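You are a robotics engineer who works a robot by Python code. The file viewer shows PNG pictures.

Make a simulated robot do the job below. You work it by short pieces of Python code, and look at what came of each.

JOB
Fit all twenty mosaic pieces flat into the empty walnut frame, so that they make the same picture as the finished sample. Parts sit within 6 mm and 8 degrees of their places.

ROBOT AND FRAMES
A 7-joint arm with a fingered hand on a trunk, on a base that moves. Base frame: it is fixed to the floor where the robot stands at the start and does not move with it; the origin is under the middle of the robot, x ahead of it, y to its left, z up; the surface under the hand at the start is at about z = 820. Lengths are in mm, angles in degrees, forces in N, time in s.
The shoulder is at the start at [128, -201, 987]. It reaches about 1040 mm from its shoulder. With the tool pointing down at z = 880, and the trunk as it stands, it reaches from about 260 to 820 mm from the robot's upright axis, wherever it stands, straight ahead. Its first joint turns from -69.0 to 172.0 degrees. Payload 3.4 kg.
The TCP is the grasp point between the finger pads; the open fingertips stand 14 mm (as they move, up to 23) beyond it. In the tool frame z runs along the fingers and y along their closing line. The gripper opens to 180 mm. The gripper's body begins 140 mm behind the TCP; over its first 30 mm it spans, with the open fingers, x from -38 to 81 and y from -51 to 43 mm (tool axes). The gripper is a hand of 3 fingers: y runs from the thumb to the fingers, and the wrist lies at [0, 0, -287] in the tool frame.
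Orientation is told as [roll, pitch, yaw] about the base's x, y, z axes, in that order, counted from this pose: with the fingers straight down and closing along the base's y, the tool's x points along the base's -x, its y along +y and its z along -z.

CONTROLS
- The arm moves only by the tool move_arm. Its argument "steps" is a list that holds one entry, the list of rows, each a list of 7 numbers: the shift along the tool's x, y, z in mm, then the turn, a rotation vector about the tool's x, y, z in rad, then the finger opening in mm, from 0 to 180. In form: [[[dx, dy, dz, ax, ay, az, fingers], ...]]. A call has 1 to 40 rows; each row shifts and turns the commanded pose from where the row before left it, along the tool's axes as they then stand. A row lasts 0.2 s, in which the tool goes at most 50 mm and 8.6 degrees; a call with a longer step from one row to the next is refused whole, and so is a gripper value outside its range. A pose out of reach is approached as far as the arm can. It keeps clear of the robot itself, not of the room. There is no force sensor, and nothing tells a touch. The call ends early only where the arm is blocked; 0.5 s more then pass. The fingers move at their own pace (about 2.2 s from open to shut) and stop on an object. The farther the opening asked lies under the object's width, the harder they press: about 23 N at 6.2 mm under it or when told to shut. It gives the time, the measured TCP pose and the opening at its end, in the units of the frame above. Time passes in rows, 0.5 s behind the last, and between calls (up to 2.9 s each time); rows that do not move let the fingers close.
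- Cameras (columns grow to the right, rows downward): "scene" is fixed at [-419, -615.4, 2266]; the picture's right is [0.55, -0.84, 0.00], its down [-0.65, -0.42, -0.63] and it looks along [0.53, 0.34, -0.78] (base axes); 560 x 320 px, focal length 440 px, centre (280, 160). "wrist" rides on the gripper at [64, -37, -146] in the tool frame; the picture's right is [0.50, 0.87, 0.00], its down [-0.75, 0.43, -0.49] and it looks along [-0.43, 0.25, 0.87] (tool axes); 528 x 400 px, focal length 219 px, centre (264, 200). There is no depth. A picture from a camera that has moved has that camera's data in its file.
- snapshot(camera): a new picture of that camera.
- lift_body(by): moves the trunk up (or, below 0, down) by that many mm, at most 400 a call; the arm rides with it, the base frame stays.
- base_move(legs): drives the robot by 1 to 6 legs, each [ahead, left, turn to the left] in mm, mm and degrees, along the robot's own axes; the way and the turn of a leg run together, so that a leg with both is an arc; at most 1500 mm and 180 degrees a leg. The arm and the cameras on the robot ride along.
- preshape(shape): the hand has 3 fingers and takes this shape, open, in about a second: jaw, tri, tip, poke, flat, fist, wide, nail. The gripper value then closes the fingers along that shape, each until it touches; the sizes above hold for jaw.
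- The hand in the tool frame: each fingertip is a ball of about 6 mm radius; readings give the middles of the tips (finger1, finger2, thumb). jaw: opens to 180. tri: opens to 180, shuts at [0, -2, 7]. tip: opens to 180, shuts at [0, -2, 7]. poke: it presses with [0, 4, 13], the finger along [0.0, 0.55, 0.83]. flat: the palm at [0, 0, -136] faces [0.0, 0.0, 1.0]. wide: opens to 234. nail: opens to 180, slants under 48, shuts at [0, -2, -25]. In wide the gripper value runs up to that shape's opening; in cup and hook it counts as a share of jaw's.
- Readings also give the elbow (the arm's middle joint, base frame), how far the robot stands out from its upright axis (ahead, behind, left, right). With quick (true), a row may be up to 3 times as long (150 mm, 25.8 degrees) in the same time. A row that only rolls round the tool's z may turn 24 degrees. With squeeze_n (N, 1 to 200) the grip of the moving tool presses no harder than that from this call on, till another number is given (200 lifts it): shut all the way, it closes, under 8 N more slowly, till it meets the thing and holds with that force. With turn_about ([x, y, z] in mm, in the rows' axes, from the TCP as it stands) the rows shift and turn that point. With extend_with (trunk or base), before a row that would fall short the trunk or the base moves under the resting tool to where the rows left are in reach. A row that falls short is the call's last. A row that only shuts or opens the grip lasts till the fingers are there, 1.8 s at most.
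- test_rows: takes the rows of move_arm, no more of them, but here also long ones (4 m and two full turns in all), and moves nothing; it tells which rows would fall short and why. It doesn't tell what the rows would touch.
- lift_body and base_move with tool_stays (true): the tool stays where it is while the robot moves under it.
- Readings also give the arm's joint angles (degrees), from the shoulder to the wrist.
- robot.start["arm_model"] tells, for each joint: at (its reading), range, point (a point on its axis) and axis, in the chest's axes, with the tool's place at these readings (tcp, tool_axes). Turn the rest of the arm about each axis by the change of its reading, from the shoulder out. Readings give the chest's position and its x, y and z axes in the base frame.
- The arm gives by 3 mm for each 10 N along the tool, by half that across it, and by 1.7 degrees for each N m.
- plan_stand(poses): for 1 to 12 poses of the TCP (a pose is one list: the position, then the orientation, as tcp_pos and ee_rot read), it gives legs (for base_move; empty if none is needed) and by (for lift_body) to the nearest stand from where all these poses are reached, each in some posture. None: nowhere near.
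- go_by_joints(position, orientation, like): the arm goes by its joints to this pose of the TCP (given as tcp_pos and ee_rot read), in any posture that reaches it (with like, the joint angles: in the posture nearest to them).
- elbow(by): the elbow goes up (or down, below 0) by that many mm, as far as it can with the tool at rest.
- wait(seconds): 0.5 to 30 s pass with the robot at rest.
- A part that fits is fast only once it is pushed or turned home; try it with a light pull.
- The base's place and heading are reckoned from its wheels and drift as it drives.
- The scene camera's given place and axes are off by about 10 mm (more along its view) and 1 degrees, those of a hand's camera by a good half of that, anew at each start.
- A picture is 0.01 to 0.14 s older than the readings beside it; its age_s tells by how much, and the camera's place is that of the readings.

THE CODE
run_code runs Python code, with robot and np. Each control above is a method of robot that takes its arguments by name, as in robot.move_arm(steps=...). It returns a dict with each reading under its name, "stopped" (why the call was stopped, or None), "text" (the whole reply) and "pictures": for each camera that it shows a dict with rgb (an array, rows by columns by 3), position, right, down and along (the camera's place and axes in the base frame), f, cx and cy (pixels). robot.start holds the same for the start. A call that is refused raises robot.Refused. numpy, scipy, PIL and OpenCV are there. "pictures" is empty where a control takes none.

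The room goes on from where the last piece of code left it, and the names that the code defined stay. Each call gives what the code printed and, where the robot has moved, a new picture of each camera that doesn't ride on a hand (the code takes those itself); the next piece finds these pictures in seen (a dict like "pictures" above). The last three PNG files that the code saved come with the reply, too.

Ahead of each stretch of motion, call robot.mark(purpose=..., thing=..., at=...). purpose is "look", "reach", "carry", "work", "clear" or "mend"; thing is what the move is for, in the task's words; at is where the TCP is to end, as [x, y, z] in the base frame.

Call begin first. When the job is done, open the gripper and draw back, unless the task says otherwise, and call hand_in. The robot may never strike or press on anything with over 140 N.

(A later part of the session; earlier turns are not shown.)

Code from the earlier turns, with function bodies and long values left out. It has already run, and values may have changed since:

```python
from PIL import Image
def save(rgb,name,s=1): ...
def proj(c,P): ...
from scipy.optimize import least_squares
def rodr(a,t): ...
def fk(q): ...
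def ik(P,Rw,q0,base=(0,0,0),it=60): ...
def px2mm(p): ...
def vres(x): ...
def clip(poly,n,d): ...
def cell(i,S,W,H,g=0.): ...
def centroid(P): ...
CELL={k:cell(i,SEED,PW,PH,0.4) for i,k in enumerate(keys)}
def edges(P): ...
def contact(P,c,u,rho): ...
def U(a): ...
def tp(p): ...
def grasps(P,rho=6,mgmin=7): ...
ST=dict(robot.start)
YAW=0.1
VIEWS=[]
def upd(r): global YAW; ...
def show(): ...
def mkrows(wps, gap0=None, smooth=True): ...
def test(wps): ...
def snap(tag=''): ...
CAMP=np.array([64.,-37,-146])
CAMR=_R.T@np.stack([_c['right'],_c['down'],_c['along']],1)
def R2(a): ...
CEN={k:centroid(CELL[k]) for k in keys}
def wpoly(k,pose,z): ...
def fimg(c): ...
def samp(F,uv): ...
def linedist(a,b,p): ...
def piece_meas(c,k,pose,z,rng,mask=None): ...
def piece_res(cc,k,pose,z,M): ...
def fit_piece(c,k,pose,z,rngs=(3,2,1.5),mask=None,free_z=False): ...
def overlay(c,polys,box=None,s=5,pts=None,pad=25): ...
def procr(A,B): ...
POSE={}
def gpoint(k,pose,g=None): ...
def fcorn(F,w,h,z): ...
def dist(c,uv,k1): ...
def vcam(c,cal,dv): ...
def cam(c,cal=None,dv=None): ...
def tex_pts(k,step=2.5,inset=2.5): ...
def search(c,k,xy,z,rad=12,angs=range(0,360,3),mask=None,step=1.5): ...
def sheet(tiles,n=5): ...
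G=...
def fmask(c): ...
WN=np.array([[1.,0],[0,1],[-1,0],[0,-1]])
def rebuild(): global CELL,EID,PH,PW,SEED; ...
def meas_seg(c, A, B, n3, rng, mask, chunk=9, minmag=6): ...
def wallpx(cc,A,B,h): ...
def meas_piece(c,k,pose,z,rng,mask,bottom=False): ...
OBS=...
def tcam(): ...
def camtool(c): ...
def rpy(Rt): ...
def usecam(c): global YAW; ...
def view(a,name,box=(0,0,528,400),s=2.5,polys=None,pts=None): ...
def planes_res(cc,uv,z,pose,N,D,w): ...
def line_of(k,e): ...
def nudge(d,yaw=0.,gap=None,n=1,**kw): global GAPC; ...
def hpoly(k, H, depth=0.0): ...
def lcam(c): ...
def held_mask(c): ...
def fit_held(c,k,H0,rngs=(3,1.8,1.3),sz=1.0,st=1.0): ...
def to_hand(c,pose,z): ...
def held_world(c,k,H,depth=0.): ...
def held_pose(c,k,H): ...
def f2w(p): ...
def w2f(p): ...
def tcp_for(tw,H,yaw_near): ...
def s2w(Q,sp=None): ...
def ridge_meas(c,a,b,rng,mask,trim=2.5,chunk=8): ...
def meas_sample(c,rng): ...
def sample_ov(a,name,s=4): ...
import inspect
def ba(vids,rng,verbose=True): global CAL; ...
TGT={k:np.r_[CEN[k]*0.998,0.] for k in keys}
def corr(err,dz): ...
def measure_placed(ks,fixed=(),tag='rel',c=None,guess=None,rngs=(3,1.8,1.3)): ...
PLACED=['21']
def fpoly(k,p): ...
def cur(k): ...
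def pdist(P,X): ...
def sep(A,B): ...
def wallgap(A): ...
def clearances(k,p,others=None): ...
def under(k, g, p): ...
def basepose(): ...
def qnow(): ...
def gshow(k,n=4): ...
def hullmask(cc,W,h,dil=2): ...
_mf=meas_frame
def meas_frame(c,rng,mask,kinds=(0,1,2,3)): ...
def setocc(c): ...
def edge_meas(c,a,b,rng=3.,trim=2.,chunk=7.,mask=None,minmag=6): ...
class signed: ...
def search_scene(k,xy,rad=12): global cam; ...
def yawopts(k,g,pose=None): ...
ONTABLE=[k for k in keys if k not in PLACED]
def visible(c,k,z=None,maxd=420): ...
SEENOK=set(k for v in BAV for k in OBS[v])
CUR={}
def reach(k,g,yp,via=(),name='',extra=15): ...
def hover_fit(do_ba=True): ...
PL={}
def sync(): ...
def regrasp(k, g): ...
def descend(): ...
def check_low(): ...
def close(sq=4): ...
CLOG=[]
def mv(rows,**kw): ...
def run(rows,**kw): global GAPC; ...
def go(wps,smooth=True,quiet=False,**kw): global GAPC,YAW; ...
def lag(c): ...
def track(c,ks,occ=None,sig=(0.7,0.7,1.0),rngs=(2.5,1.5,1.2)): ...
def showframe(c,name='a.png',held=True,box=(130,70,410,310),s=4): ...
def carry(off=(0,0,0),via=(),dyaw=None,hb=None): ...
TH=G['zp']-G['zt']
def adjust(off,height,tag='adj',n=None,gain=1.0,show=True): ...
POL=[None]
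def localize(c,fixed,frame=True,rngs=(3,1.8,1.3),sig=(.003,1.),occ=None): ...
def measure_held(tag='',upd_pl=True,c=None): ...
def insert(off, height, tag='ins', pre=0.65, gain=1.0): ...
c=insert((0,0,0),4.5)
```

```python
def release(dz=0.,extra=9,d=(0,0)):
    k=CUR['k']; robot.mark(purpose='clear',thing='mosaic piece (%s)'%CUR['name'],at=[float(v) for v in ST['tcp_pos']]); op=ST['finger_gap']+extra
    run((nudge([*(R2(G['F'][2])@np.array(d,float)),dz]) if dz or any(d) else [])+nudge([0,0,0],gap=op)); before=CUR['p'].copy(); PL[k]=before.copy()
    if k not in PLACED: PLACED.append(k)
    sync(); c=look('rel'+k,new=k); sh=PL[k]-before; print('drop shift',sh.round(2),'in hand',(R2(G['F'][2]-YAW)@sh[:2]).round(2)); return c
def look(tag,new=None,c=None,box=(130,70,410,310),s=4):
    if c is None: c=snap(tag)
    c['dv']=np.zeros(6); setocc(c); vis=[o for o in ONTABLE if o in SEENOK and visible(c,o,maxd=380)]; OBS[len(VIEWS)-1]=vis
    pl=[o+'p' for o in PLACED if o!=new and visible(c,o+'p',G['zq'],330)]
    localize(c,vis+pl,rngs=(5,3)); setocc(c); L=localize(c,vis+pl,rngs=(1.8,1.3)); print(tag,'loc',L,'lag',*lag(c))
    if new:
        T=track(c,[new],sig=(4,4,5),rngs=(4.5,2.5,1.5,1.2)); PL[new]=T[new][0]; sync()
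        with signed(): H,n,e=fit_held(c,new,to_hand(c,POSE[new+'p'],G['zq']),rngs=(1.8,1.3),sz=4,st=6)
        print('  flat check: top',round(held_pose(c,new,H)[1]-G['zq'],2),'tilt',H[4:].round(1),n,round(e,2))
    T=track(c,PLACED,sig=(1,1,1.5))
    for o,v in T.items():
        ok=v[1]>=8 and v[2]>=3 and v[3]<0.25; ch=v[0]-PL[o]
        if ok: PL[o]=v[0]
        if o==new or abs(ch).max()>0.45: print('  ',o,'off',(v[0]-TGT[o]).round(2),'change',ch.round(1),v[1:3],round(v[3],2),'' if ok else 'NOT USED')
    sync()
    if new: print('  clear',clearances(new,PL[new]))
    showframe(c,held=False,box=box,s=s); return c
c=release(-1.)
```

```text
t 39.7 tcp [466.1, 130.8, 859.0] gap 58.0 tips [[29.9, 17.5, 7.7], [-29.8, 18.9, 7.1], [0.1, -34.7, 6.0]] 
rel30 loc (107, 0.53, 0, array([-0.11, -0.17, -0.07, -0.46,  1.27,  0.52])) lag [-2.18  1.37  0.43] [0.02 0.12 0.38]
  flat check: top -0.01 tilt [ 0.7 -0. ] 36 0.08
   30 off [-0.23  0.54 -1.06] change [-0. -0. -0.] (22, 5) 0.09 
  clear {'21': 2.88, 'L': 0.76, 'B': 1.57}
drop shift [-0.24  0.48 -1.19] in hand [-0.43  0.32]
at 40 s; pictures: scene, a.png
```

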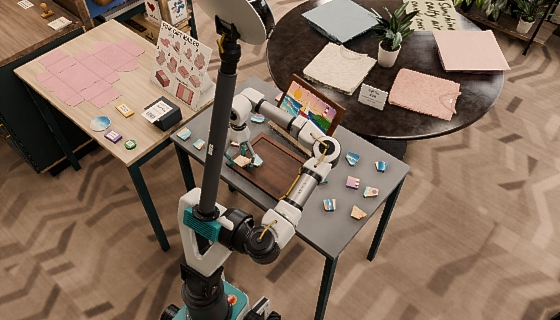

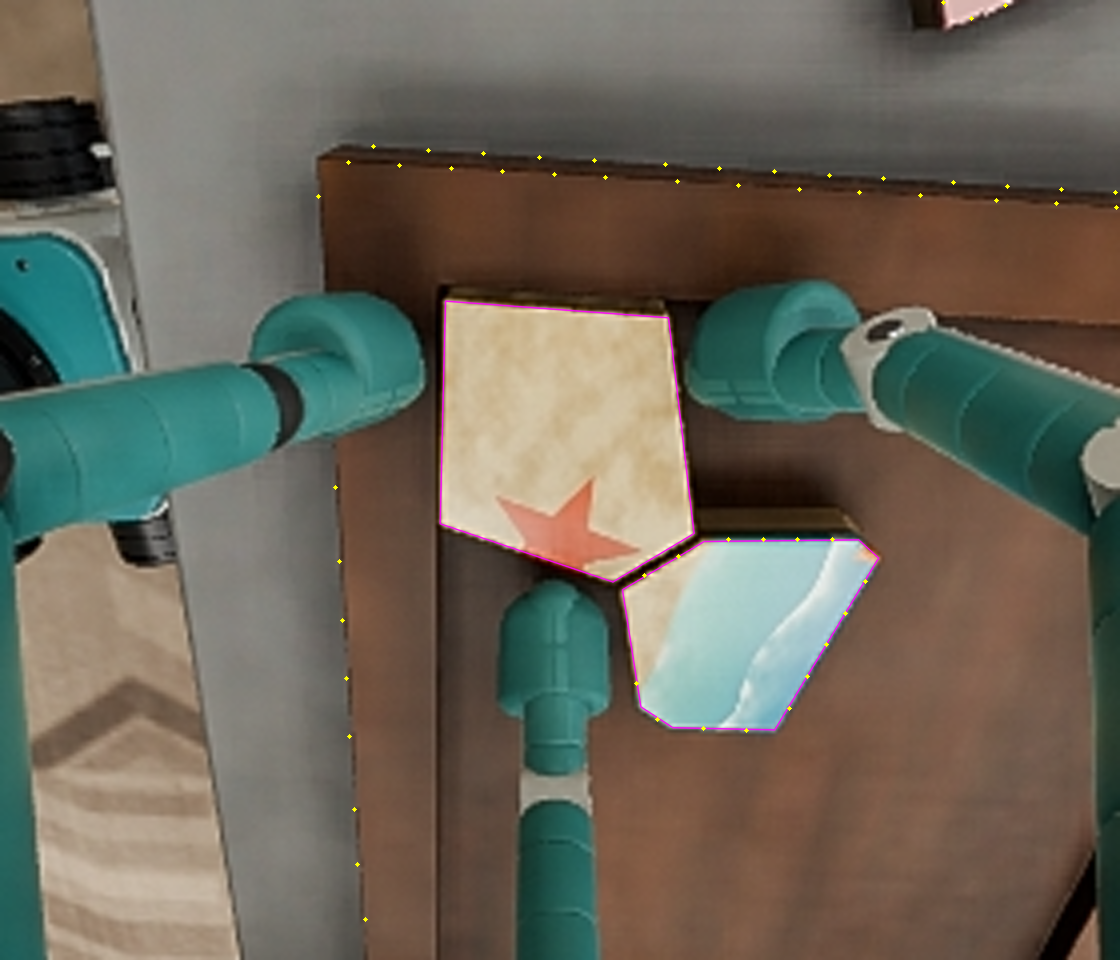

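```python
def grasps(P,rho=4.8,mgmin=7):
    res=[]; g0=centroid(P); t,n,L,d=edges(P)
    for th in range(0,120,2):
      us=np.array([U(th+120*i) for i in range(3)])
      for dl in [(0,0,0)]+[tuple(D*(np.arange(3)==i)) for i in range(3) for D in (2.5,5)]:
        c=g0.copy(); dl=np.array(dl,float); den=us@n.T
        for it in range(25):
            r=np.where(den>1e-6,(d+rho-n@c)/np.maximum(den,1e-6),1e9).min(1)+dl; c=c+0.55*(r-r.mean())@us
        C=[contact(P,c,u,rho) for u in us]; r=np.array([x[0] for x in C])+dl
        if np.ptp(r)>0.3: continue
        ang=np.array([x[3] for x in C]); mg=min(x[2] for x in C); nn=n[[x[1] for x in C]]
        if dl.any():
            i=dl.argmax()
            if nn[(i+1)%3]@nn[(i+2)%3]>-0.95: continue
        na=np.sort(np.degrees(np.arctan2(nn[:,1],nn[:,0]))); gapn=np.diff(np.r_[na,na[0]+360]).max()
        sc=np.abs(ang).max()+1.0*abs(ang.mean())+8*max(0,mgmin-mg)+0.3*np.linalg.norm(c-g0)+0.3*max(0,gapn-150)+2*dl.max()
        res.append(dict(sc=sc,th=th,c=c,r=r.mean(),ang=ang,mg=mg,gapn=gapn,off=np.linalg.norm(c-g0),dl=dl))
    return sorted(res,key=lambda g:g['sc'])
GR={k:grasps(CELL[k]) for k in ONTABLE}
def gshow(k,n=3):
    last=[]
    for i,g in enumerate(GR[k]):
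        if all(abs((g['th']-t+60)%120-60)>10 for t in last):
            last.append(g['th']); print(k,'#',i,'th',g['th'],'sc',round(g['sc'],1),'gap',round(2*(g['r']-6),1),g['ang'].round(0),'dl',g['dl'].max(),'mg',round(g['mg'],1),'gapn',round(g['gapn']),'under',under(k,g,TGT[k]),yawopts(k,g)[0][:3] if k in POSE else '')
            if len(last)>=n: break
for k in('31','32','10','11','04','14','24','23'): gshow(k,2)
```

```text
31 # 0 th 40 sc 25.9 gap 42.1 [-17.   3. -10.] dl 0.0 mg 7.4 gapn 140 under [2, 2, 1] [(203, 207.8, 32.4, -90, 144), (333, 87.8, 272.4, 30, -96), (453, -32.2, 152.4, 150, 24)]
31 # 7 th 8 sc 44.2 gap 44.0 [ 15. -24.  22.] dl 5.0 mg 7.2 gapn 166 under [0, 2, 1] [(365, 55.8, 240.4, 63, -64)]
32 # 0 th 96 sc 26.4 gap 39.7 [-14. -13.  23.] dl 0.0 mg 18.3 gapn 155 under [0, 1, 0] [(147, 204.2, 88.4, -94, 86), (396, 84.2, 328.4, 26, -154), (516, -35.8, 208.4, 146, -34)]
32 # 10 th 108 sc 41.8 gap 40.8 [-26. -25.  11.] dl 0.0 mg 12.6 gapn 155 under [2, 1, 0] [(135, 216.2, 100.4, -106, 74), (504, -23.8, 220.4, 134, -46)]
10 # 0 th 60 sc 45.6 gap 47.2 [ 22.   0. -27.] dl 5.0 mg 7.1 gapn 169 under [0, 1, 2] [(57, 246.9, 292.4, -109, -129), (154, 126.9, 172.4, 11, -9), (274, 6.9, 52.4, 131, 111)]
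10 # 6 th 34 sc 63.9 gap 48.2 [13. 26. -1.] dl 0.0 mg 3.9 gapn 134 under [0, 1, 0] [(60, 220.9, 266.4, -84, -103), (180, 100.9, 146.4, 36, 17), (300, -19.1, 26.4, 156, 137)]
11 # 0 th 4 sc 19.5 gap 40.1 [ 12. -16.  12.] dl 0.0 mg 11.3 gapn 148 under [0, 0, 2] [(122, 237.0, 116.4, -141, 47), (478, -3.0, 236.4, 99, -73)]
11 # 10 th 112 sc 39.3 gap 41.7 [-4. 24. 24.] dl 0.0 mg 11.8 gapn 148 under [0, 2, 0] [(131, 225.0, 104.4, -129, 59), (490, -15.0, 224.4, 111, -61)]
04 # 0 th 0 sc 49.8 gap 52.1 [ -0. -30.  23.] dl 5.0 mg 7.0 gapn 173 under [1, 1, 0] [(243, 195.7, -7.6, -75, 158), (317, 75.7, 232.4, 45, -82)]
04 # 3 th 30 sc 55.5 gap 54.4 [-30.  34.  -7.] dl 5.0 mg 7.5 gapn 184 under [1, 1, 0] [(213, 225.7, 22.4, -105, 128), (287, 105.7, 262.4, 15, -112), (407, -14.3, 142.4, 135, 8)]
14 # 0 th 56 sc 35.7 gap 38.0 [ 27.  -6. -25.] dl 0.0 mg 12.3 gapn 172 under [1, 0, 1] [(187, 191.8, 48.4, -21, 108), (219, 311.8, 168.4, -141, -12), (381, 71.8, 288.4, 99, -132)]
14 # 13 th 118 sc 47.7 gap 41.5 [-35.  33.   2.] dl 0.0 mg 7.2 gapn 188 under [0, 0, 1] [(161, 253.8, 110.4, -83, 46), (439, 13.8, 230.4, 157, -74)]
24 # 0 th 94 sc 35.9 gap 43.5 [ -3. -27.  26.] dl 0.0 mg 8.1 gapn 173 under [0, 0, 1] [(97, 172.5, 206.4, -32, -44), (217, 52.5, 86.4, 88, 76)]
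24 # 16 th 32 sc 54.2 gap 47.6 [-32.  35.   2.] dl 2.5 mg 6.8 gapn 187 under [1, 0, 0] [(39, 230.5, 264.4, -90, -102), (159, 110.5, 144.4, 30, 18), (279, -9.5, 24.4, 150, 138)]
23 # 0 th 116 sc 13.2 gap 45.0 [-11.   5.  11.] dl 0.0 mg 14.1 gapn 136 under [0, 0, 0] [(7, 230.0, 228.4, -116, -64), (127, 110.0, 108.4, 4, 56)]
23 # 11 th 8 sc 34.6 gap 46.0 [ -1. -23.  -7.] dl 0.0 mg 11.2 gapn 136 under [0, 0, 0] [(8, 242.0, 240.4, -129, -76), (115, 122.0, 120.4, -9, 44)]
at 40 s; pictures: none, as the robot has not moved
```

```python
def pick(k,gi,yp,name,via=(),extra=15,sq=4):
    c=reach(k,GR[k][gi],yp,via,name,extra)
    if c is None: return
    sync(); save(np.array(Image.open('a.png')),'h.png')
    d=descend(); print('lag',*lag(VIEWS[-2]),*lag(VIEWS[-1]))
    if np.linalg.norm(d[:2])<4.5 and abs(d[2])<3.5: return close(sq)
HZ=-5.0
c=pick('31',0,207.8,'sand with starfish tips, bottom row column 2')
```

```text
rows 15 err [ 0.3 -0.8 -0.2] -0.1 t 43.2 gap 60.7 q [125.9, 77.9, -79.9, 105.7, -80.4, 112.3, -87.7]
31 search [0. 1. 0.] [0.99 0.41]
['10', '31', '32'] (74, 0.62, 1, array([-0.19,  0.2 ,  0.1 ,  0.15,  1.2 ,  0.16]))
n 772 534 121 med [0.45, 0.34, 0.39] out [16, 0, 0] cal [ 0.33 -0.27  0.03] [-2.501  1.739 -0.373 -0.   ] sd [0.06 0.06 0.08] [0.31 0.45 0.72]
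{'F': ([521.54, 26.56, -97.57], [0.35, 0.34, 0.08]), 'fi': ([251.93, 185.88], [0.38, 0.25]), 'fo': ([294.04, 228.46], [0.39, 0.31]), 'zr': (841.39, 0.66), 'zf': (832.67, 0.66), 'zt': (822.37, 0.65), 'zp': (836.52, 0.65), 'zq': (848.16, 0.67), 'g': (0.74, 0.06), 'bias': (0.14, 0.03), 'P': ([251.25, 184.72], [0.6, 0.44])} max seed move 3.2
low (86, 0.32, 0, array([-0.05, -0.09, -0.09, -0.5 , -0.07,  0.38])) offset in hand [-1.76  0.18 -0.21  0.01] tips z [7.  7.3 7.5]
lag [-0.99 -0.04 30.25] [-0.18 -0.32 -0.21] [-1.34 -0.    0.14] [-0.21 -0.27  0.29]
corrected on closing
t 46.1 tcp [504.2, -382.4, 841.4] gap 42.5 tips [[22.9, 13.3, 7.1], [-23.3, 13.1, 8.3], [0.1, -27.0, 7.5]] 
held [  -3.62    2.1    -4.59 -128.68    0.39   -0.23] vs plan [-0.49 -0.16  0.41  1.32  0.39 -0.23] 35 0.11
at 46 s; pictures: scene, h.png, a.png
```

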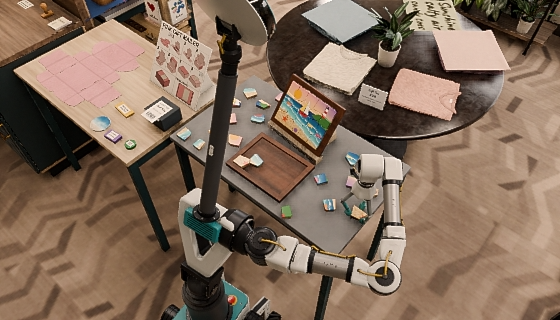

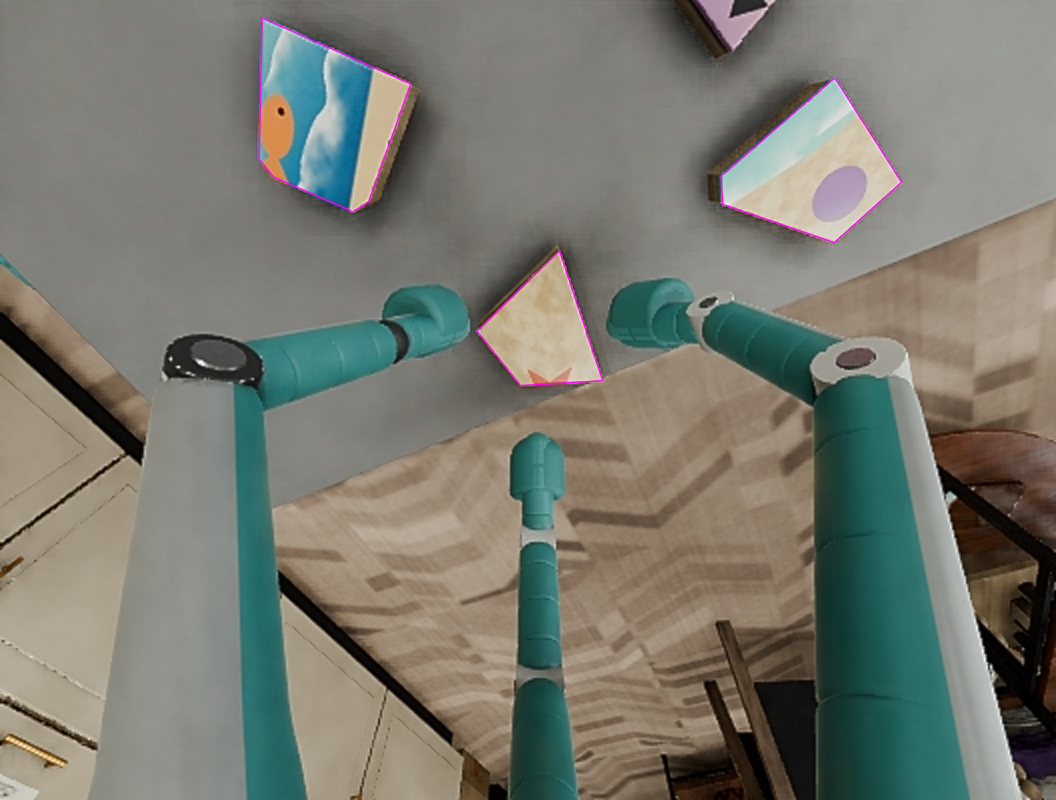

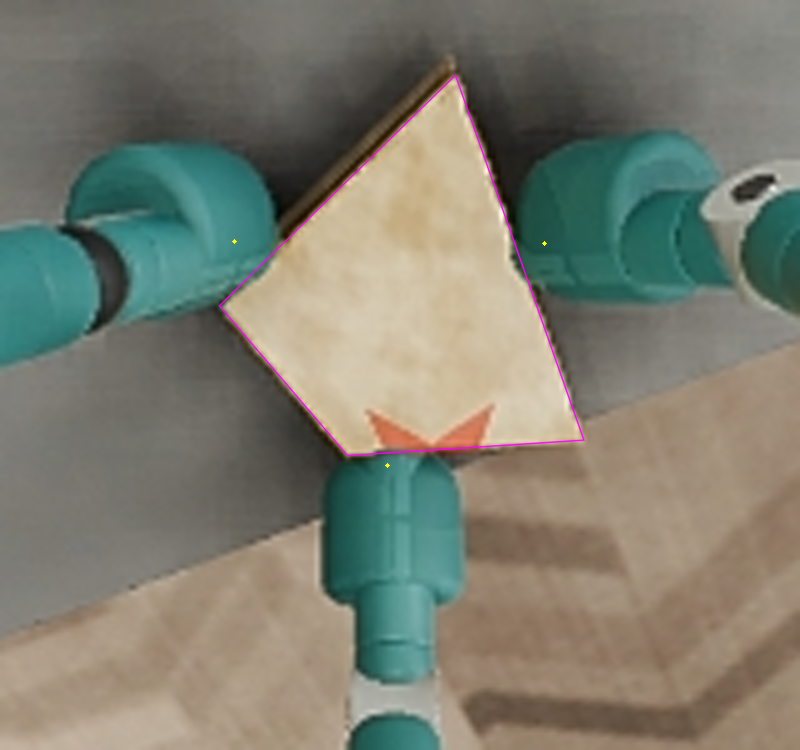

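```python
from scipy.optimize import minimize
def allgaps(k,p,wall=0.):
    A=fpoly(k,p); real=[sep(A,fpoly(o,PL[o])) for o in PLACED if o!=k and np.linalg.norm(CEN[o]-CEN[k])<85]+list(wallgap(A)-wall)
    return np.array(real)
def best(k,want=1.5,wall=0.3,bias=(0,0)):
    # nearest pose to (nominal + bias) that keeps the wanted gaps
    def f(d): return np.r_[4*np.minimum(allgaps(k,TGT[k]+d,wall)-want,0),(d-[*bias,0])*[1,1,0.8]]
    s=least_squares(f,np.array([*bias,0.])); print('best',s.x.round(2),clearances(k,TGT[k]+s.x)); return s.x
o=best('31',2.2); c=carry(off=o,dyaw=32)
```

```text
best [ 1.04  0.43 -0.  ] {'21': 1.57, '30': 2.23, 'B': 1.9}
rows 27 err [2.5 0.2 1.1] -0.0 t 52.0 gap 42.3 q [145.0, 15.5, -101.0, 103.3, -59.0, 82.0, 141.4]
over loc (61, 0.34, 0, array([-0.13,  0.03, -0.04, -0.2 ,  0.99,  0.89])) lag [-1.94  0.6   1.26] [-0.07 -0.59  0.32] 
  H [  -3.18    1.8    -5.8  -128.49   -0.63   -0.37] dH [ 0.4 -0.3 -1.2  0.2] 35 0.16 
  off nominal [0.1  2.8  0.31] height 17.8 clear {'21': -1.47, '30': 0.21, 'B': 4.1} 
  nbr change {'21': ([0.6, -0.4, 0.3], 10), '30': ([0.2, -0.6, -0.0], 8)}
at 52 s; pictures: scene, a.png
```

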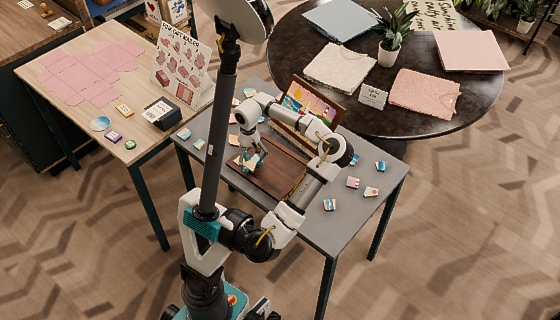

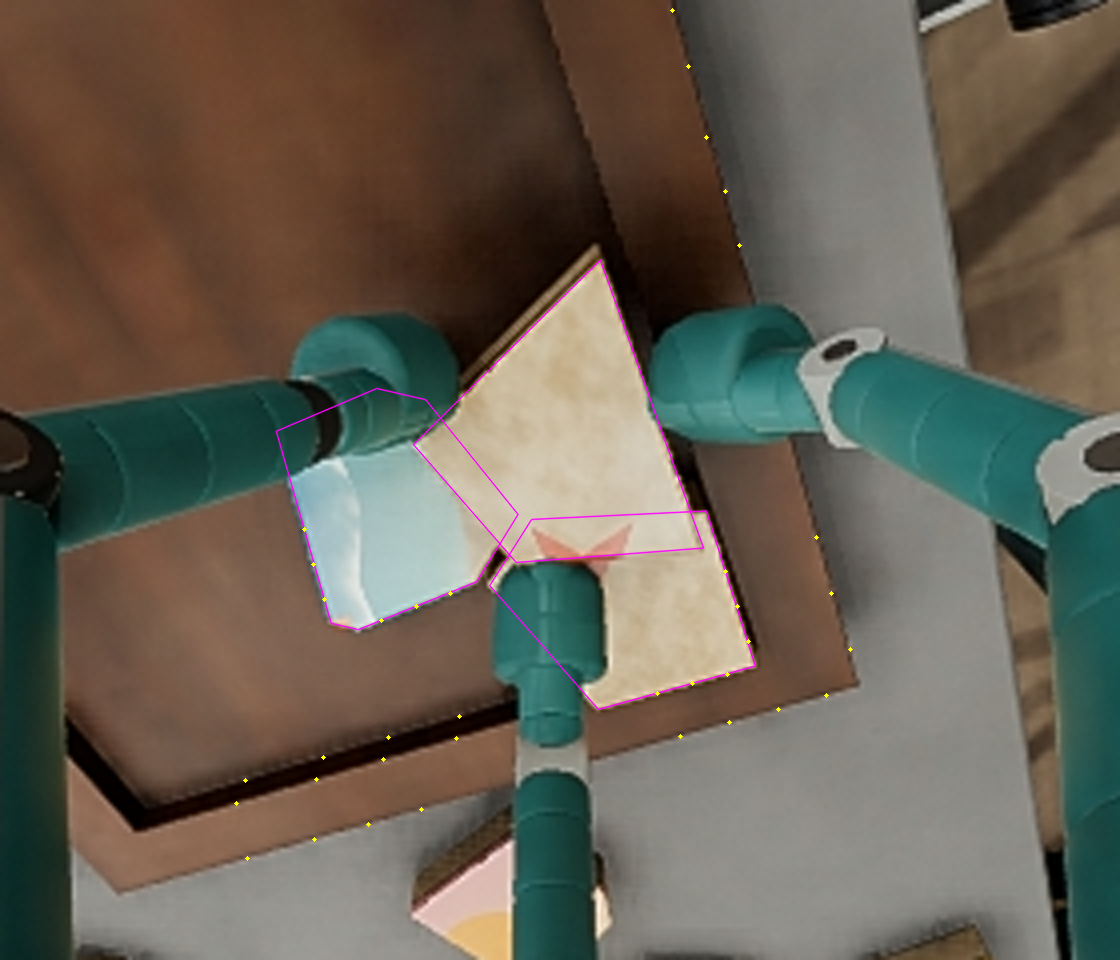

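```python
src_=inspect.getsource(measure_held).replace("sz=0.8,st=1.5","sz=0.35,st=1.2"); exec(src_); MH_SRC=src_
def enter(off,height,tag='ent'):
    # sideways first, then down
    k=CUR['k']; err=CUR['p']-TGT[k]-np.array(off,float); dz=height-CUR['hb']; H=CUR['H']; dy=-err[2]
    d=-R2(G['F'][2])@err[:2]-(R2(YAW+dy)-R2(YAW))@H[:2]; P0=camtool(VIEWS[-1])[0]; z1=-max(0,min(CUR['hb']-TH-2.2,-dz*0.5))
    run(nudge(np.r_[d,z1],dy,n=max(1,int(np.ceil(np.linalg.norm(d)/4))))+nudge([0,0,dz-z1],0,n=max(1,int(np.ceil(abs(dz-z1)/3.5))))); c=measure_held(tag); print('  cmd',np.r_[d,dz].round(2),'got',(camtool(c)[0]-P0).round(2)); showframe(c); return c
def relheight(level): return [G['zq']-TH,G['zr'],G['zq']][level]+15.6+CUR['H'][2]-G['zq']
CUR['H'][2]=-5.0; c=measure_held('re',c=VIEWS[-1]); print(relheight(2),clearances('31',TGT['31']+[2.0,-0.9,0]))
c=enter((2.0,-0.9,0),relheight(2)+0.5)
```

```text
re loc (62, 0.25, 0, array([-0.1 ,  0.01, -0.01, -0.3 ,  0.8 ,  0.85])) lag [-2.03  0.49  1.26] [-0.05 -0.61  0.35] 
  H [  -3.29    1.7    -5.38 -128.48   -0.85    0.  ] dH [-0.1 -0.1 -0.4  0. ] 35 0.16 
  off nominal [0.43 2.69 0.35] height 18.2 clear {'21': -1.36, '30': 0.41, 'B': 3.97} 
  nbr change {'21': ([0.1, -0.1, 0.1], 10), '30': ([0.1, -0.1, -0.0], 8)}
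10.22495434274174 {'21': 2.61, '30': 3.02, 'B': 0.56}
t 53.2 tcp [457.4, 79.6, 862.5] gap 42.2 tips [[23.7, 12.1, 6.9], [-23.3, 13.1, 8.3], [0.1, -27.0, 7.5]] 
ent loc (61, 0.18, 0, array([-0.02, -0.02,  0.06,  0.8 ,  0.81, -0.47])) lag [-1.76 -0.36  1.01] [-0.23 -0.15  0.24] 
  H [  -3.21    1.55   -5.86 -127.88   -0.05   -0.  ] dH [ 0.1 -0.2 -0.5  0.6] 35 0.12 
  off nominal [ 2.85 -0.59  0.49] height 10.0 clear {'21': 2.34, '30': 3.69, 'B': 0.61} 
  nbr change {'21': ([-0.0, 0.0, -0.1], 11), '30': ([0.0, -0.2, 0.2], 8)}
  cmd [-3.77 -1.11 -7.5 ] got [-3.57 -1.95 -7.72]
at 53 s; pictures: scene, a.png
```

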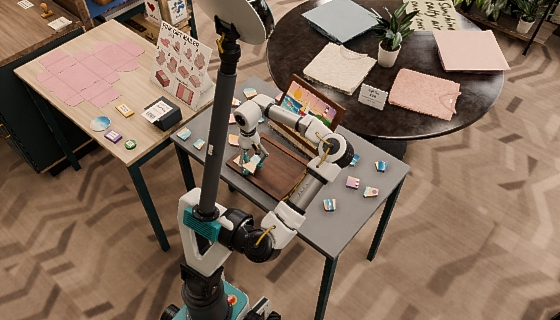

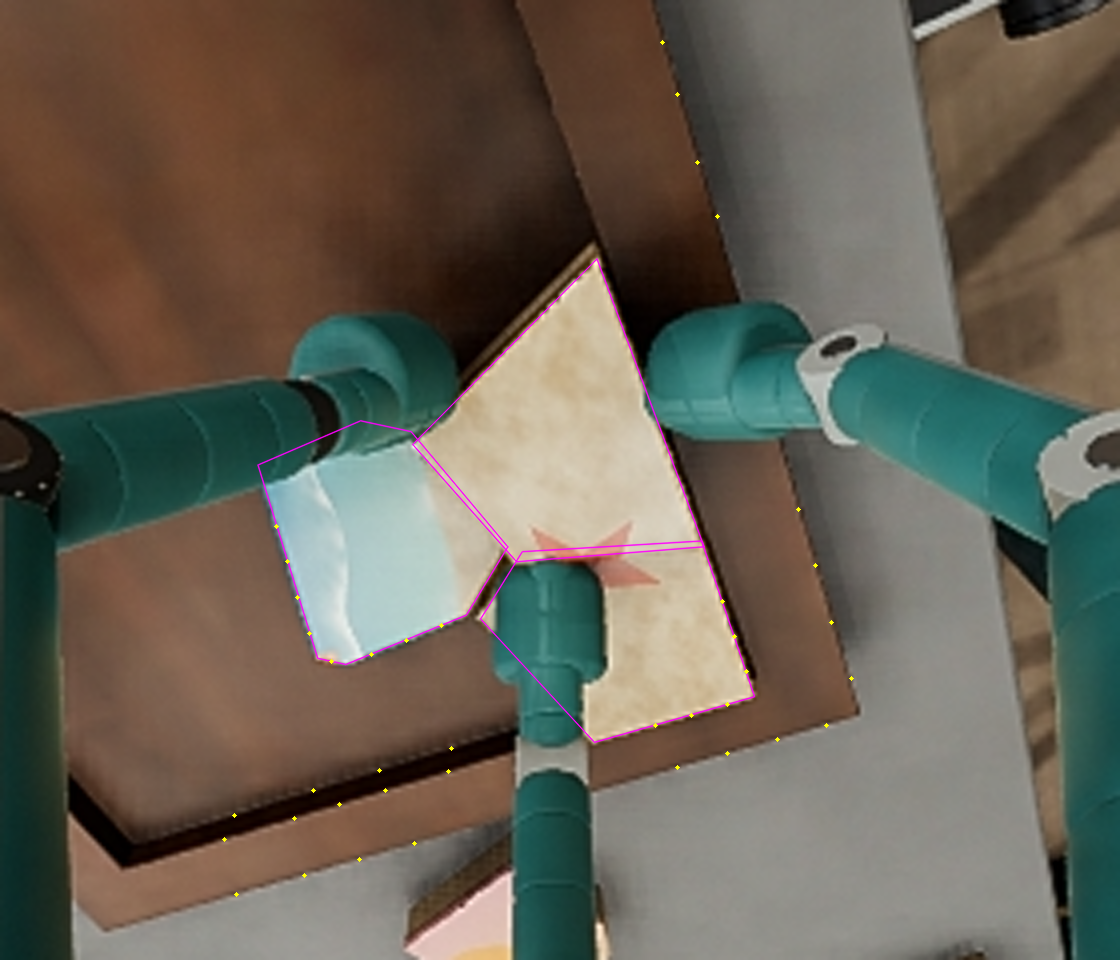

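```python
o=best('31',1.2,0.6); c=adjust(o,CUR['hb'],gain=0.9)
def okay(k,minwall=1.1,tol=1.2,off=(0,0,0)):
    p=CUR['p']; return wallgap(fpoly(k,p)).min()>minwall and np.linalg.norm((p-TGT[k]-off)[:2])<tol
if okay('31',off=o): c=release()
```

```text
best [ 0.4   0.24 -0.  ] {'21': 1.12, '30': 1.2, 'B': 1.7}
t 53.7 tcp [458.6, 82.1, 863.3] gap 42.2 tips [[23.7, 12.1, 6.9], [-23.3, 13.1, 8.3], [0.1, -27.0, 7.5]] 
adj loc (62, 0.26, 1, array([-0.17,  0.09,  0.  , -0.78,  0.29,  0.12])) lag [-1.73  0.46  0.71] [-0.25 -0.06  0.25] 
  H [  -3.19    1.6    -6.11 -127.72    0.43   -0.21] dH [ 0.   0.1 -0.2  0.2] 35 0.14 
  off nominal [-0.28  0.03  0.23] height 9.5 clear {'21': 1.19, '30': 0.56, 'B': 1.37} 
  nbr change {'21': ([0.0, 0.0, 0.4], 11), '30': ([-0.0, 0.0, -0.0], 8)}
  cmd [1.15 2.29 0.  ] got [ 1.07  2.88 -0.29]
t 54.8 tcp [458.6, 82.3, 863.5] gap 51.0 tips [[27.1, 15.4, 7.0], [-26.4, 15.5, 7.3], [-0.6, -32.1, 6.6]] 
rel31 loc (71, 0.25, 0, array([-0.12,  0.05, -0.02, -1.04,  0.14,  0.02])) lag [-1.78  0.46  0.83] [-0.17 -0.11  0.19]
  flat check: top -0.05 tilt [0.6 0.9] 35 0.07
   30 off [-0.08 -0.29 -0.39] change [-0.1 -0.   0.5] (14, 3) 0.08 
   31 off [0.9  0.63 0.88] change [ 0. -0.  0.] (23, 4) 0.11 
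  clear {'21': 0.82, '30': 1.72, 'B': 1.64}
drop shift [1.19 0.61 0.65] in hand [-0.24 -1.31]
at 55 s; pictures: scene, a.png
```

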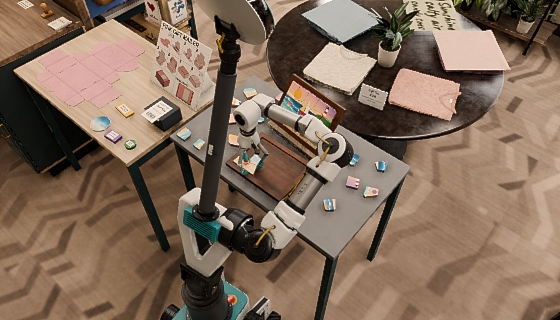

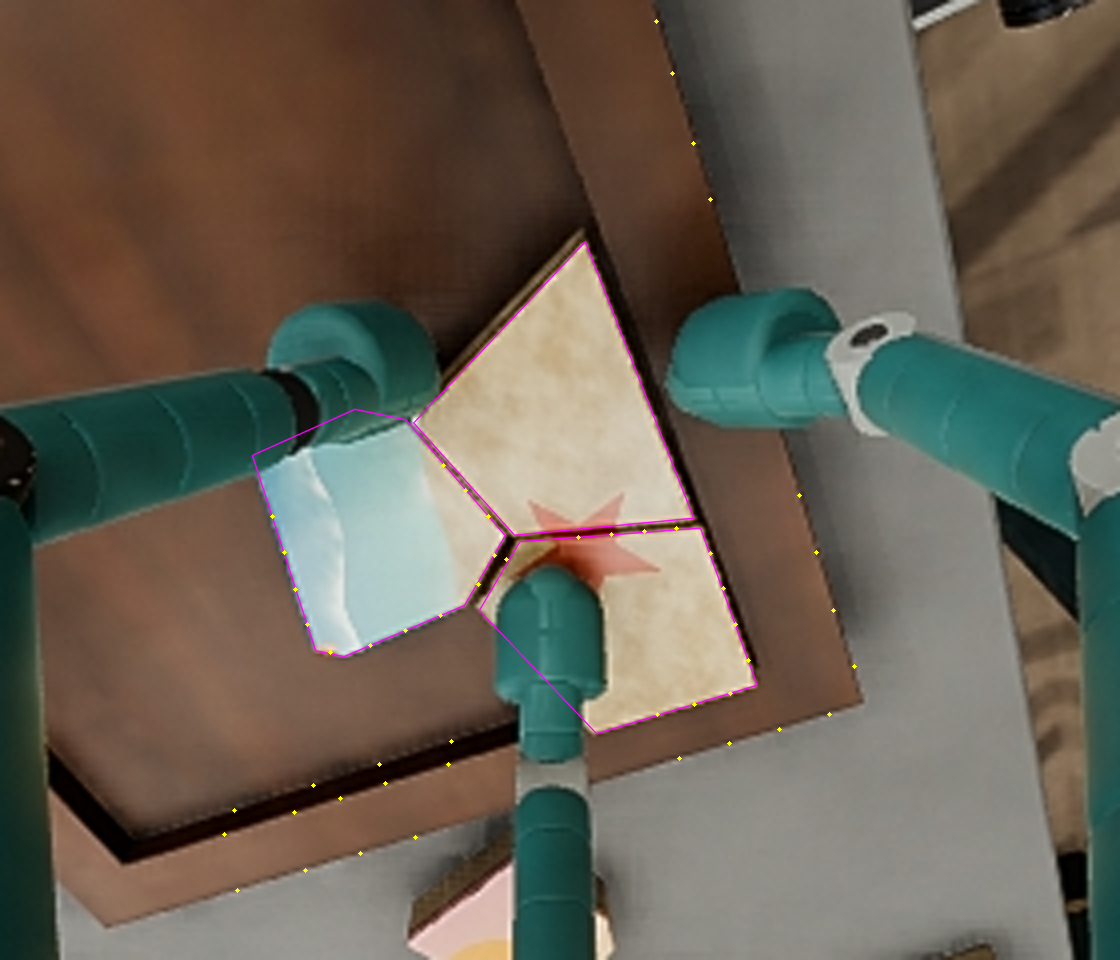

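```python
def close(sq=4):
    k=CUR['k']; d=CUR['d']; rows=[]
    if abs(d[2])>0.9 or np.linalg.norm(d[:2])>CUR.get('tol',2.2) or abs(d[3])>2: rows=nudge(np.r_[R2(YAW)@d[:2],d[2]],d[3]); print('corrected on closing')
    run(rows+nudge([0,0,0],gap=0),squeeze_n=sq); c=snap('grip'+k); c['dv']=VIEWS[-2]['dv'].copy(); setocc(c)
    vis=[o for o in ONTABLE if o!=k and o in SEENOK and visible(c,o)]; H0=CUR['Hw'].copy()
    if not rows: H0[2]+=d[2]
    H,n,e=fit_held(c,k,H0,rngs=(5,3,1.8,1.3),sz=0.6,st=2); CUR['H']=H; dd=H-CUR['Hw']; dd[3]=(dd[3]+180)%360-180; print('held',H.round(2),'vs plan',dd.round(2),n,round(e,2))
    view(len(VIEWS)-1,'g.png',box=(190,120,350,270),s=4,polys=[held_world(c,k,H)],pts=proj(tcam(),c['tips'])); return c
def pick(k,gi,yp,name,via=(),extra=15,sq=4):
    c=reach(k,GR[k][gi],yp,via,name,extra)
    if c is None: return
    sync(); d=descend()
    if np.linalg.norm(d[:2])<4.5 and abs(d[2])<3.5: return close(sq)
c=pick('24',0,52.5,'pink fish, row 3 column 5')
```

```text
rows 10 err [-1.2 -1.7 -0.7] -0.2 t 57.4 gap 61.8 q [139.7, 49.8, -102.5, 100.6, -70.6, 96.3, 87.5]
24 search [ 0. -1.  0.] [0.78 0.82]
['04', '10', '14', '23', '24'] (118, 0.54, 3, array([-0.03,  0.12, -0.07,  0.93, -0.29,  1.38]))
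n 878 565 121 med [0.47, 0.34, 0.42] out [21, 0, 0] cal [ 0.33 -0.27  0.04] [-2.498  1.796 -0.34  -0.   ] sd [0.05 0.06 0.08] [0.3  0.44 0.71]
{'F': ([521.48, 26.5, -97.58], [0.35, 0.33, 0.08]), 'fi': ([251.87, 185.78], [0.37, 0.25]), 'fo': ([293.95, 228.32], [0.38, 0.3]), 'zr': (841.36, 0.66), 'zf': (832.64, 0.66), 'zt': (822.38, 0.65), 'zp': (836.53, 0.65), 'zq': (848.16, 0.67), 'g': (0.75, 0.06), 'bias': (0.12, 0.03), 'P': ([251.3, 184.82], [0.58, 0.42])} max seed move 3.1
low (116, 0.4, 3, array([ 0.08,  0.08, -0.12, -0.29,  0.  ,  1.08])) offset in hand [-0.75  0.14  0.64  0.16] tips z [7.2 6.7 6.9]
t 60.1 tcp [574.2, -185.1, 840.4] gap 42.2 tips [[23.7, 13.6, 6.6], [-23.6, 13.5, 6.8], [0.0, -24.1, 5.9]] 
held [  1.3    4.37  -5.62 176.03   0.35   1.63] vs plan [ 0.52  4.93 -0.62  0.03  0.35  1.63] 32 0.1
at 60 s; pictures: scene, a.png, g.png
```

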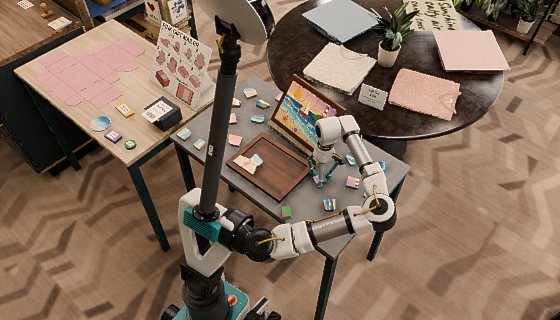

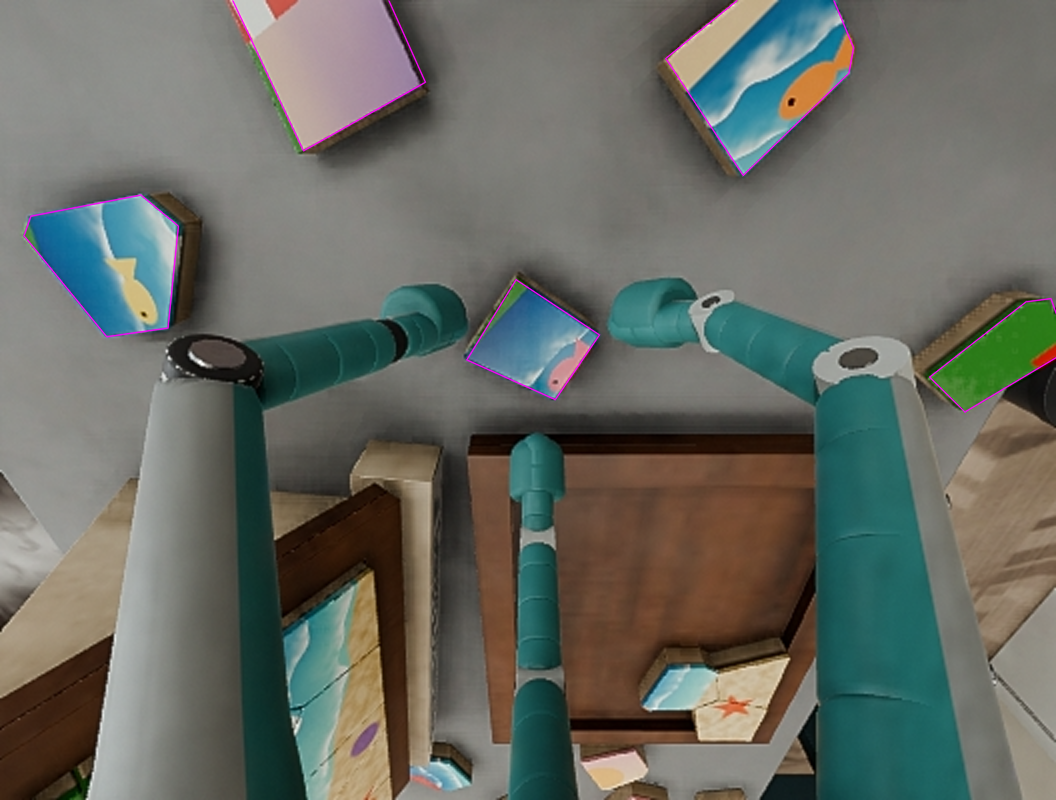

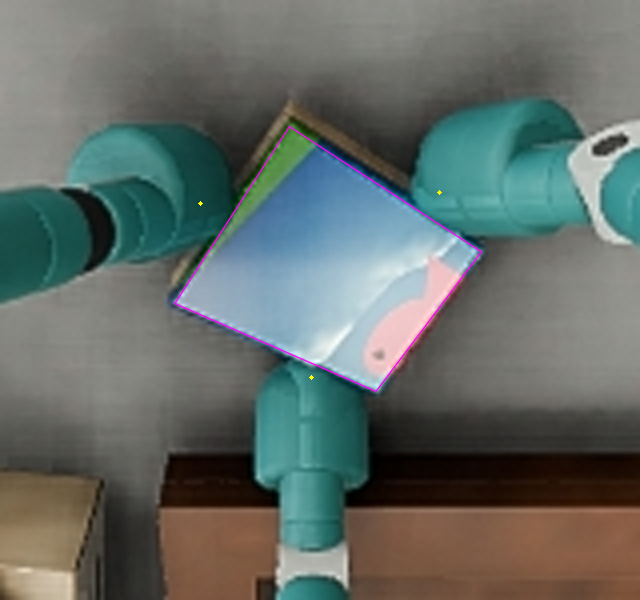

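```python
print(under('24',CUR['g'],TGT['24']),relheight(1))
c=carry(off=(-1.5,0.6,0),dyaw=86,hb=12)
```

```text
[0, 0, 1] 3.17829908537567
rows 10 err [0.5 0.6 1.3] -0.2 t 63.1 gap 39.7 q [141.1, 38.9, -97.7, 111.1, -65.1, 92.0, 74.8]
over loc (89, 0.38, 0, array([-0.13, -0.07,  0.07,  0.57,  0.19,  0.25])) lag [-0.6   0.74  2.37] [ 0.05 -0.25  0.07] 
  H [  0.6    4.84  -5.32 176.75   1.23   1.43] dH [-0.7  0.5  0.3  0.7] 33 0.12 
  off nominal [-2.19  0.09  0.81] height 14.6 clear {'R': 3.14} 
  nbr change {}
at 63 s; pictures: scene, a.png
```

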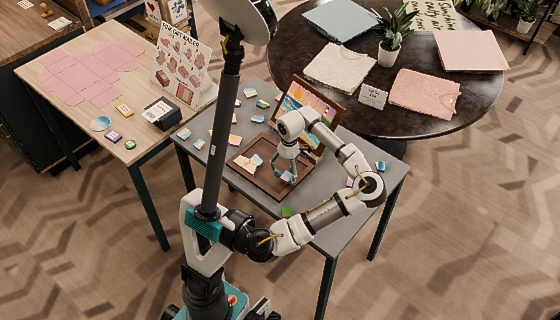

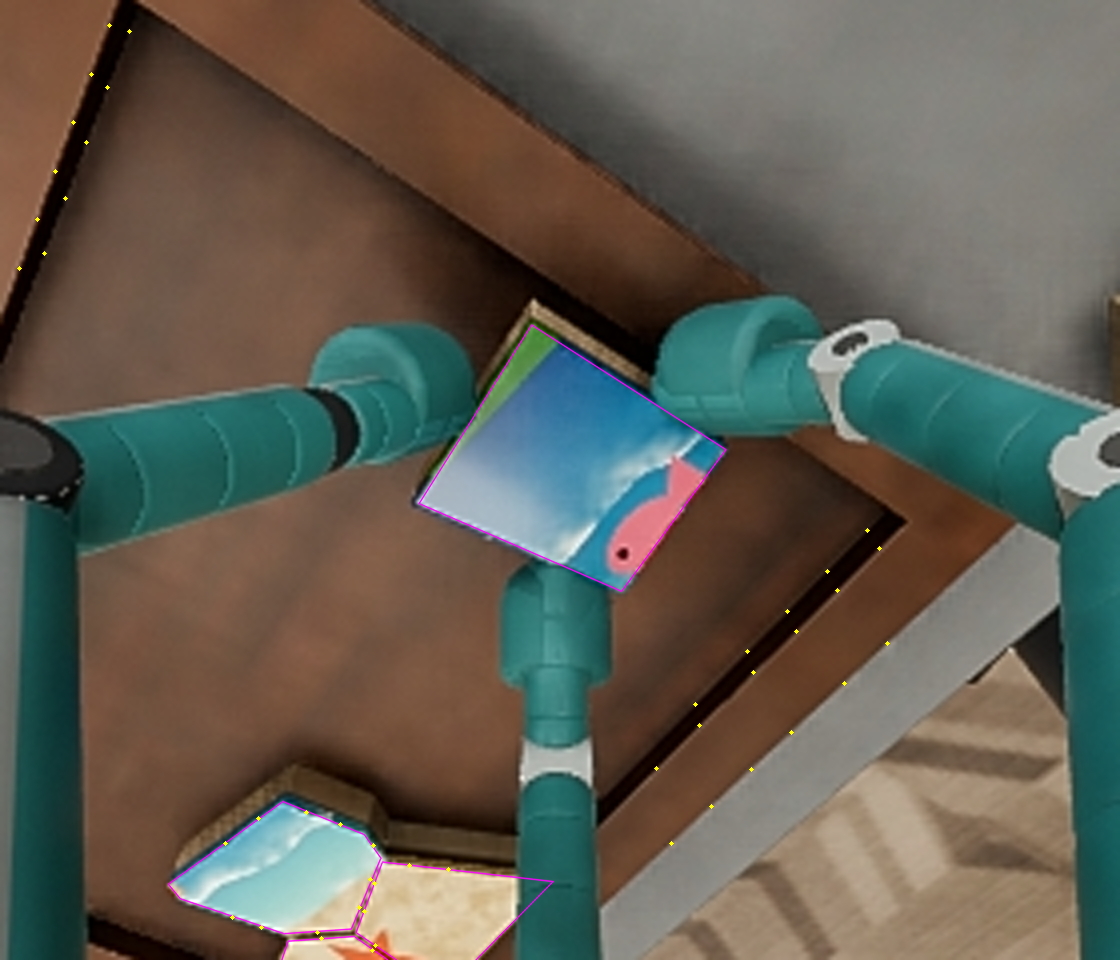

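```python
src_=inspect.getsource(_mf) if False else '''
def _mf(c,rng,mask,kinds=(0,1,2,3)):
    cc=cam(c); out=[]
    for kind in kinds:
        W=fcorn(G['F'],*(G['fi'] if kind<2 else G['fo']),[G['zr'],G['zf'],G['zr'],G['zt']][kind])
        for j in range(4):
            A,B=W[j],W[(j+1)%4]; n3=np.r_[R2(G['F'][2])@WN[j],0]; side=(cc['position']-A)@n3
            vis=side<0 if kind<2 else side>0
            for s0,s1 in((0,.25),(.25,.5),(.5,.75),(.75,1)):
                a,b=A+(B-A)*s0,A+(B-A)*s1
                if min((a-cc['position'])@cc['along'],(b-cc['position'])@cc['along'])<40: continue
                wp=wallpx(cc,a,b,G['zr']-G['zf'] if kind<2 else G['zr']-G['zt'])
                if vis and wp<2.2: continue
                if not vis and kind not in(0,2): continue
                POL[0]=np.array([(-1,-1,-1),(1,1,1),(1,0,0) if vis else (1,0,-1),(-1,-1,-1)][kind],float)
                out+=[(j,kind,*m) for m in meas_seg(c,a,b,n3,rng,mask,chunk=14,minmag=8 if (kind==0 and not vis) else 4)]
    POL[0]=None
    return out
'''
exec(src_)
c=measure_held('re',c=VIEWS[-1])
c=insert((0.2,0.3,0),relheight(1)+0.3,pre=0.75)
```

```text
re loc (100, 0.4, 0, array([-0.14, -0.08,  0.06,  0.53,  0.32,  0.29])) lag [-0.6   0.85  2.39] [ 0.04 -0.27  0.06] 
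  H [  0.54   4.8   -5.17 176.73   1.19   1.54] dH [-0.1 -0.   0.2 -0. ] 33 0.13 
  off nominal [-2.23  0.14  0.79] height 14.7 clear {'R': 3.19} 
  nbr change {}
t 64.6 tcp [496.7, -76.0, 855.6] gap 40.1 tips [[24.7, 13.4, 6.8], [-23.6, 13.5, 6.8], [-0.2, -24.1, 6.4]] 
ins loc (125, 0.49, 0, array([-0.01, -0.13, -0.04,  0.28,  0.67,  0.47])) lag [-0.87  0.39  1.23] [ 0.12 -0.18  0.29] 
  H [  0.59   4.77  -4.84 175.4    0.5    1.11] dH [ 0.  -0.   0.3 -1.3] 33 0.14 
  off nominal [ 0.57  0.21 -1.1 ] height 3.1 clear {'R': 0.24} 
  nbr change {}
  cmd [ -0.17  -2.49 -10.81] got [ -0.41  -2.94 -11.98]
at 65 s; pictures: scene, a.png
```

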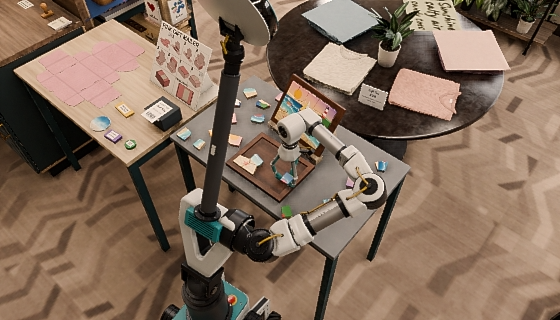

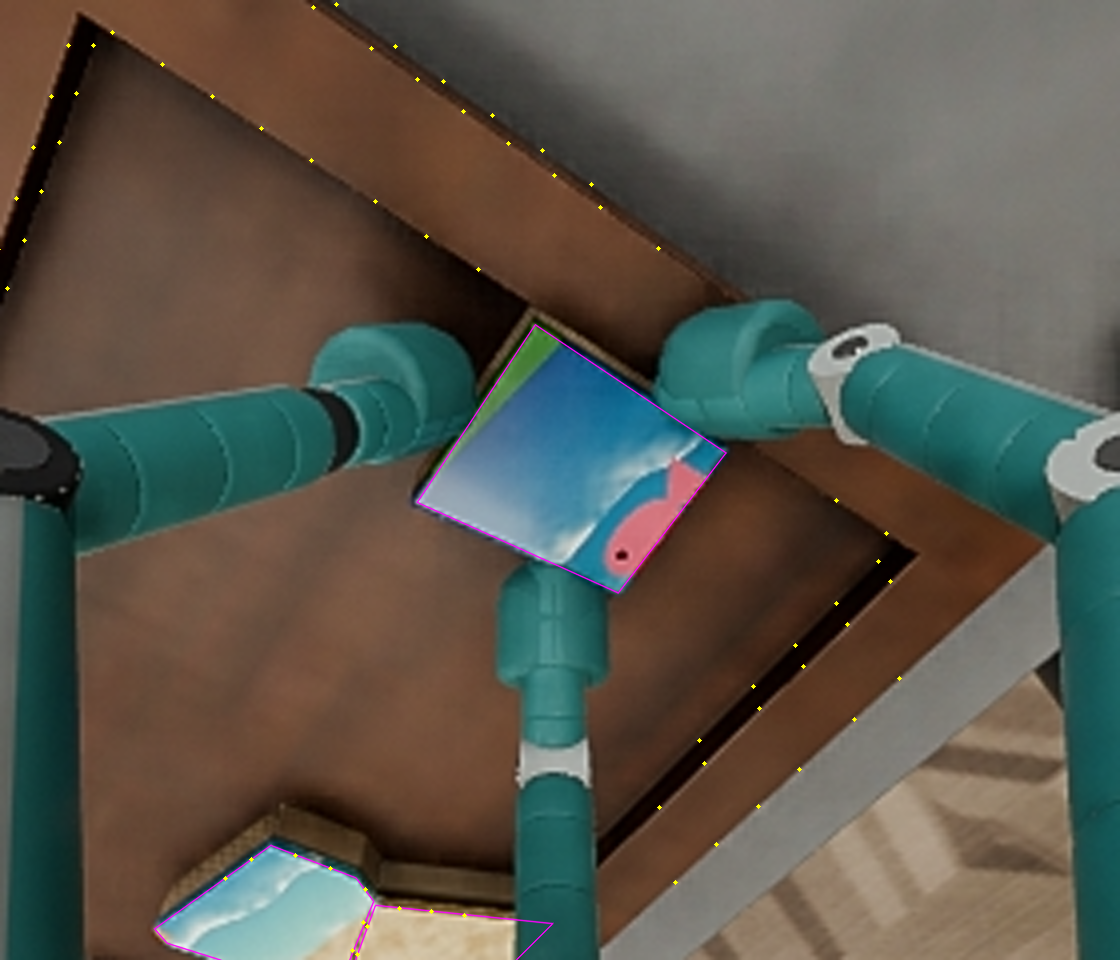

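```python
c=release(0.8)
```

```text
t 66.8 tcp [495.6, -74.9, 857.8] gap 49.1 tips [[27.1, 15.3, 8.0], [-27.4, 15.3, 8.1], [-0.3, -30.6, 6.9]] 
rel24 loc (119, 0.41, 0, array([-0.09, -0.12,  0.01,  0.24, -0.22,  0.48])) lag [-2.07  0.55  1.84] [ 0.1  -0.14  0.33]
  flat check: top 0.48 tilt [1.1 1.1] 32 0.11
   30 off [-0.55 -0.01 -1.05] change [-0.5  0.3 -0.7] (15, 5) 0.15 
   31 off [0.72 0.41 0.29] change [-0.2 -0.2 -0.6] (9, 4) 0.11 
   24 off [ 0.5  -1.21 -1.46] change [ 0. -0.  0.] (20, 4) 0.23 
  clear {'R': 0.16}
drop shift [-0.07 -1.42 -0.37] in hand [0.15 1.41]
at 67 s; pictures: scene, a.png
```

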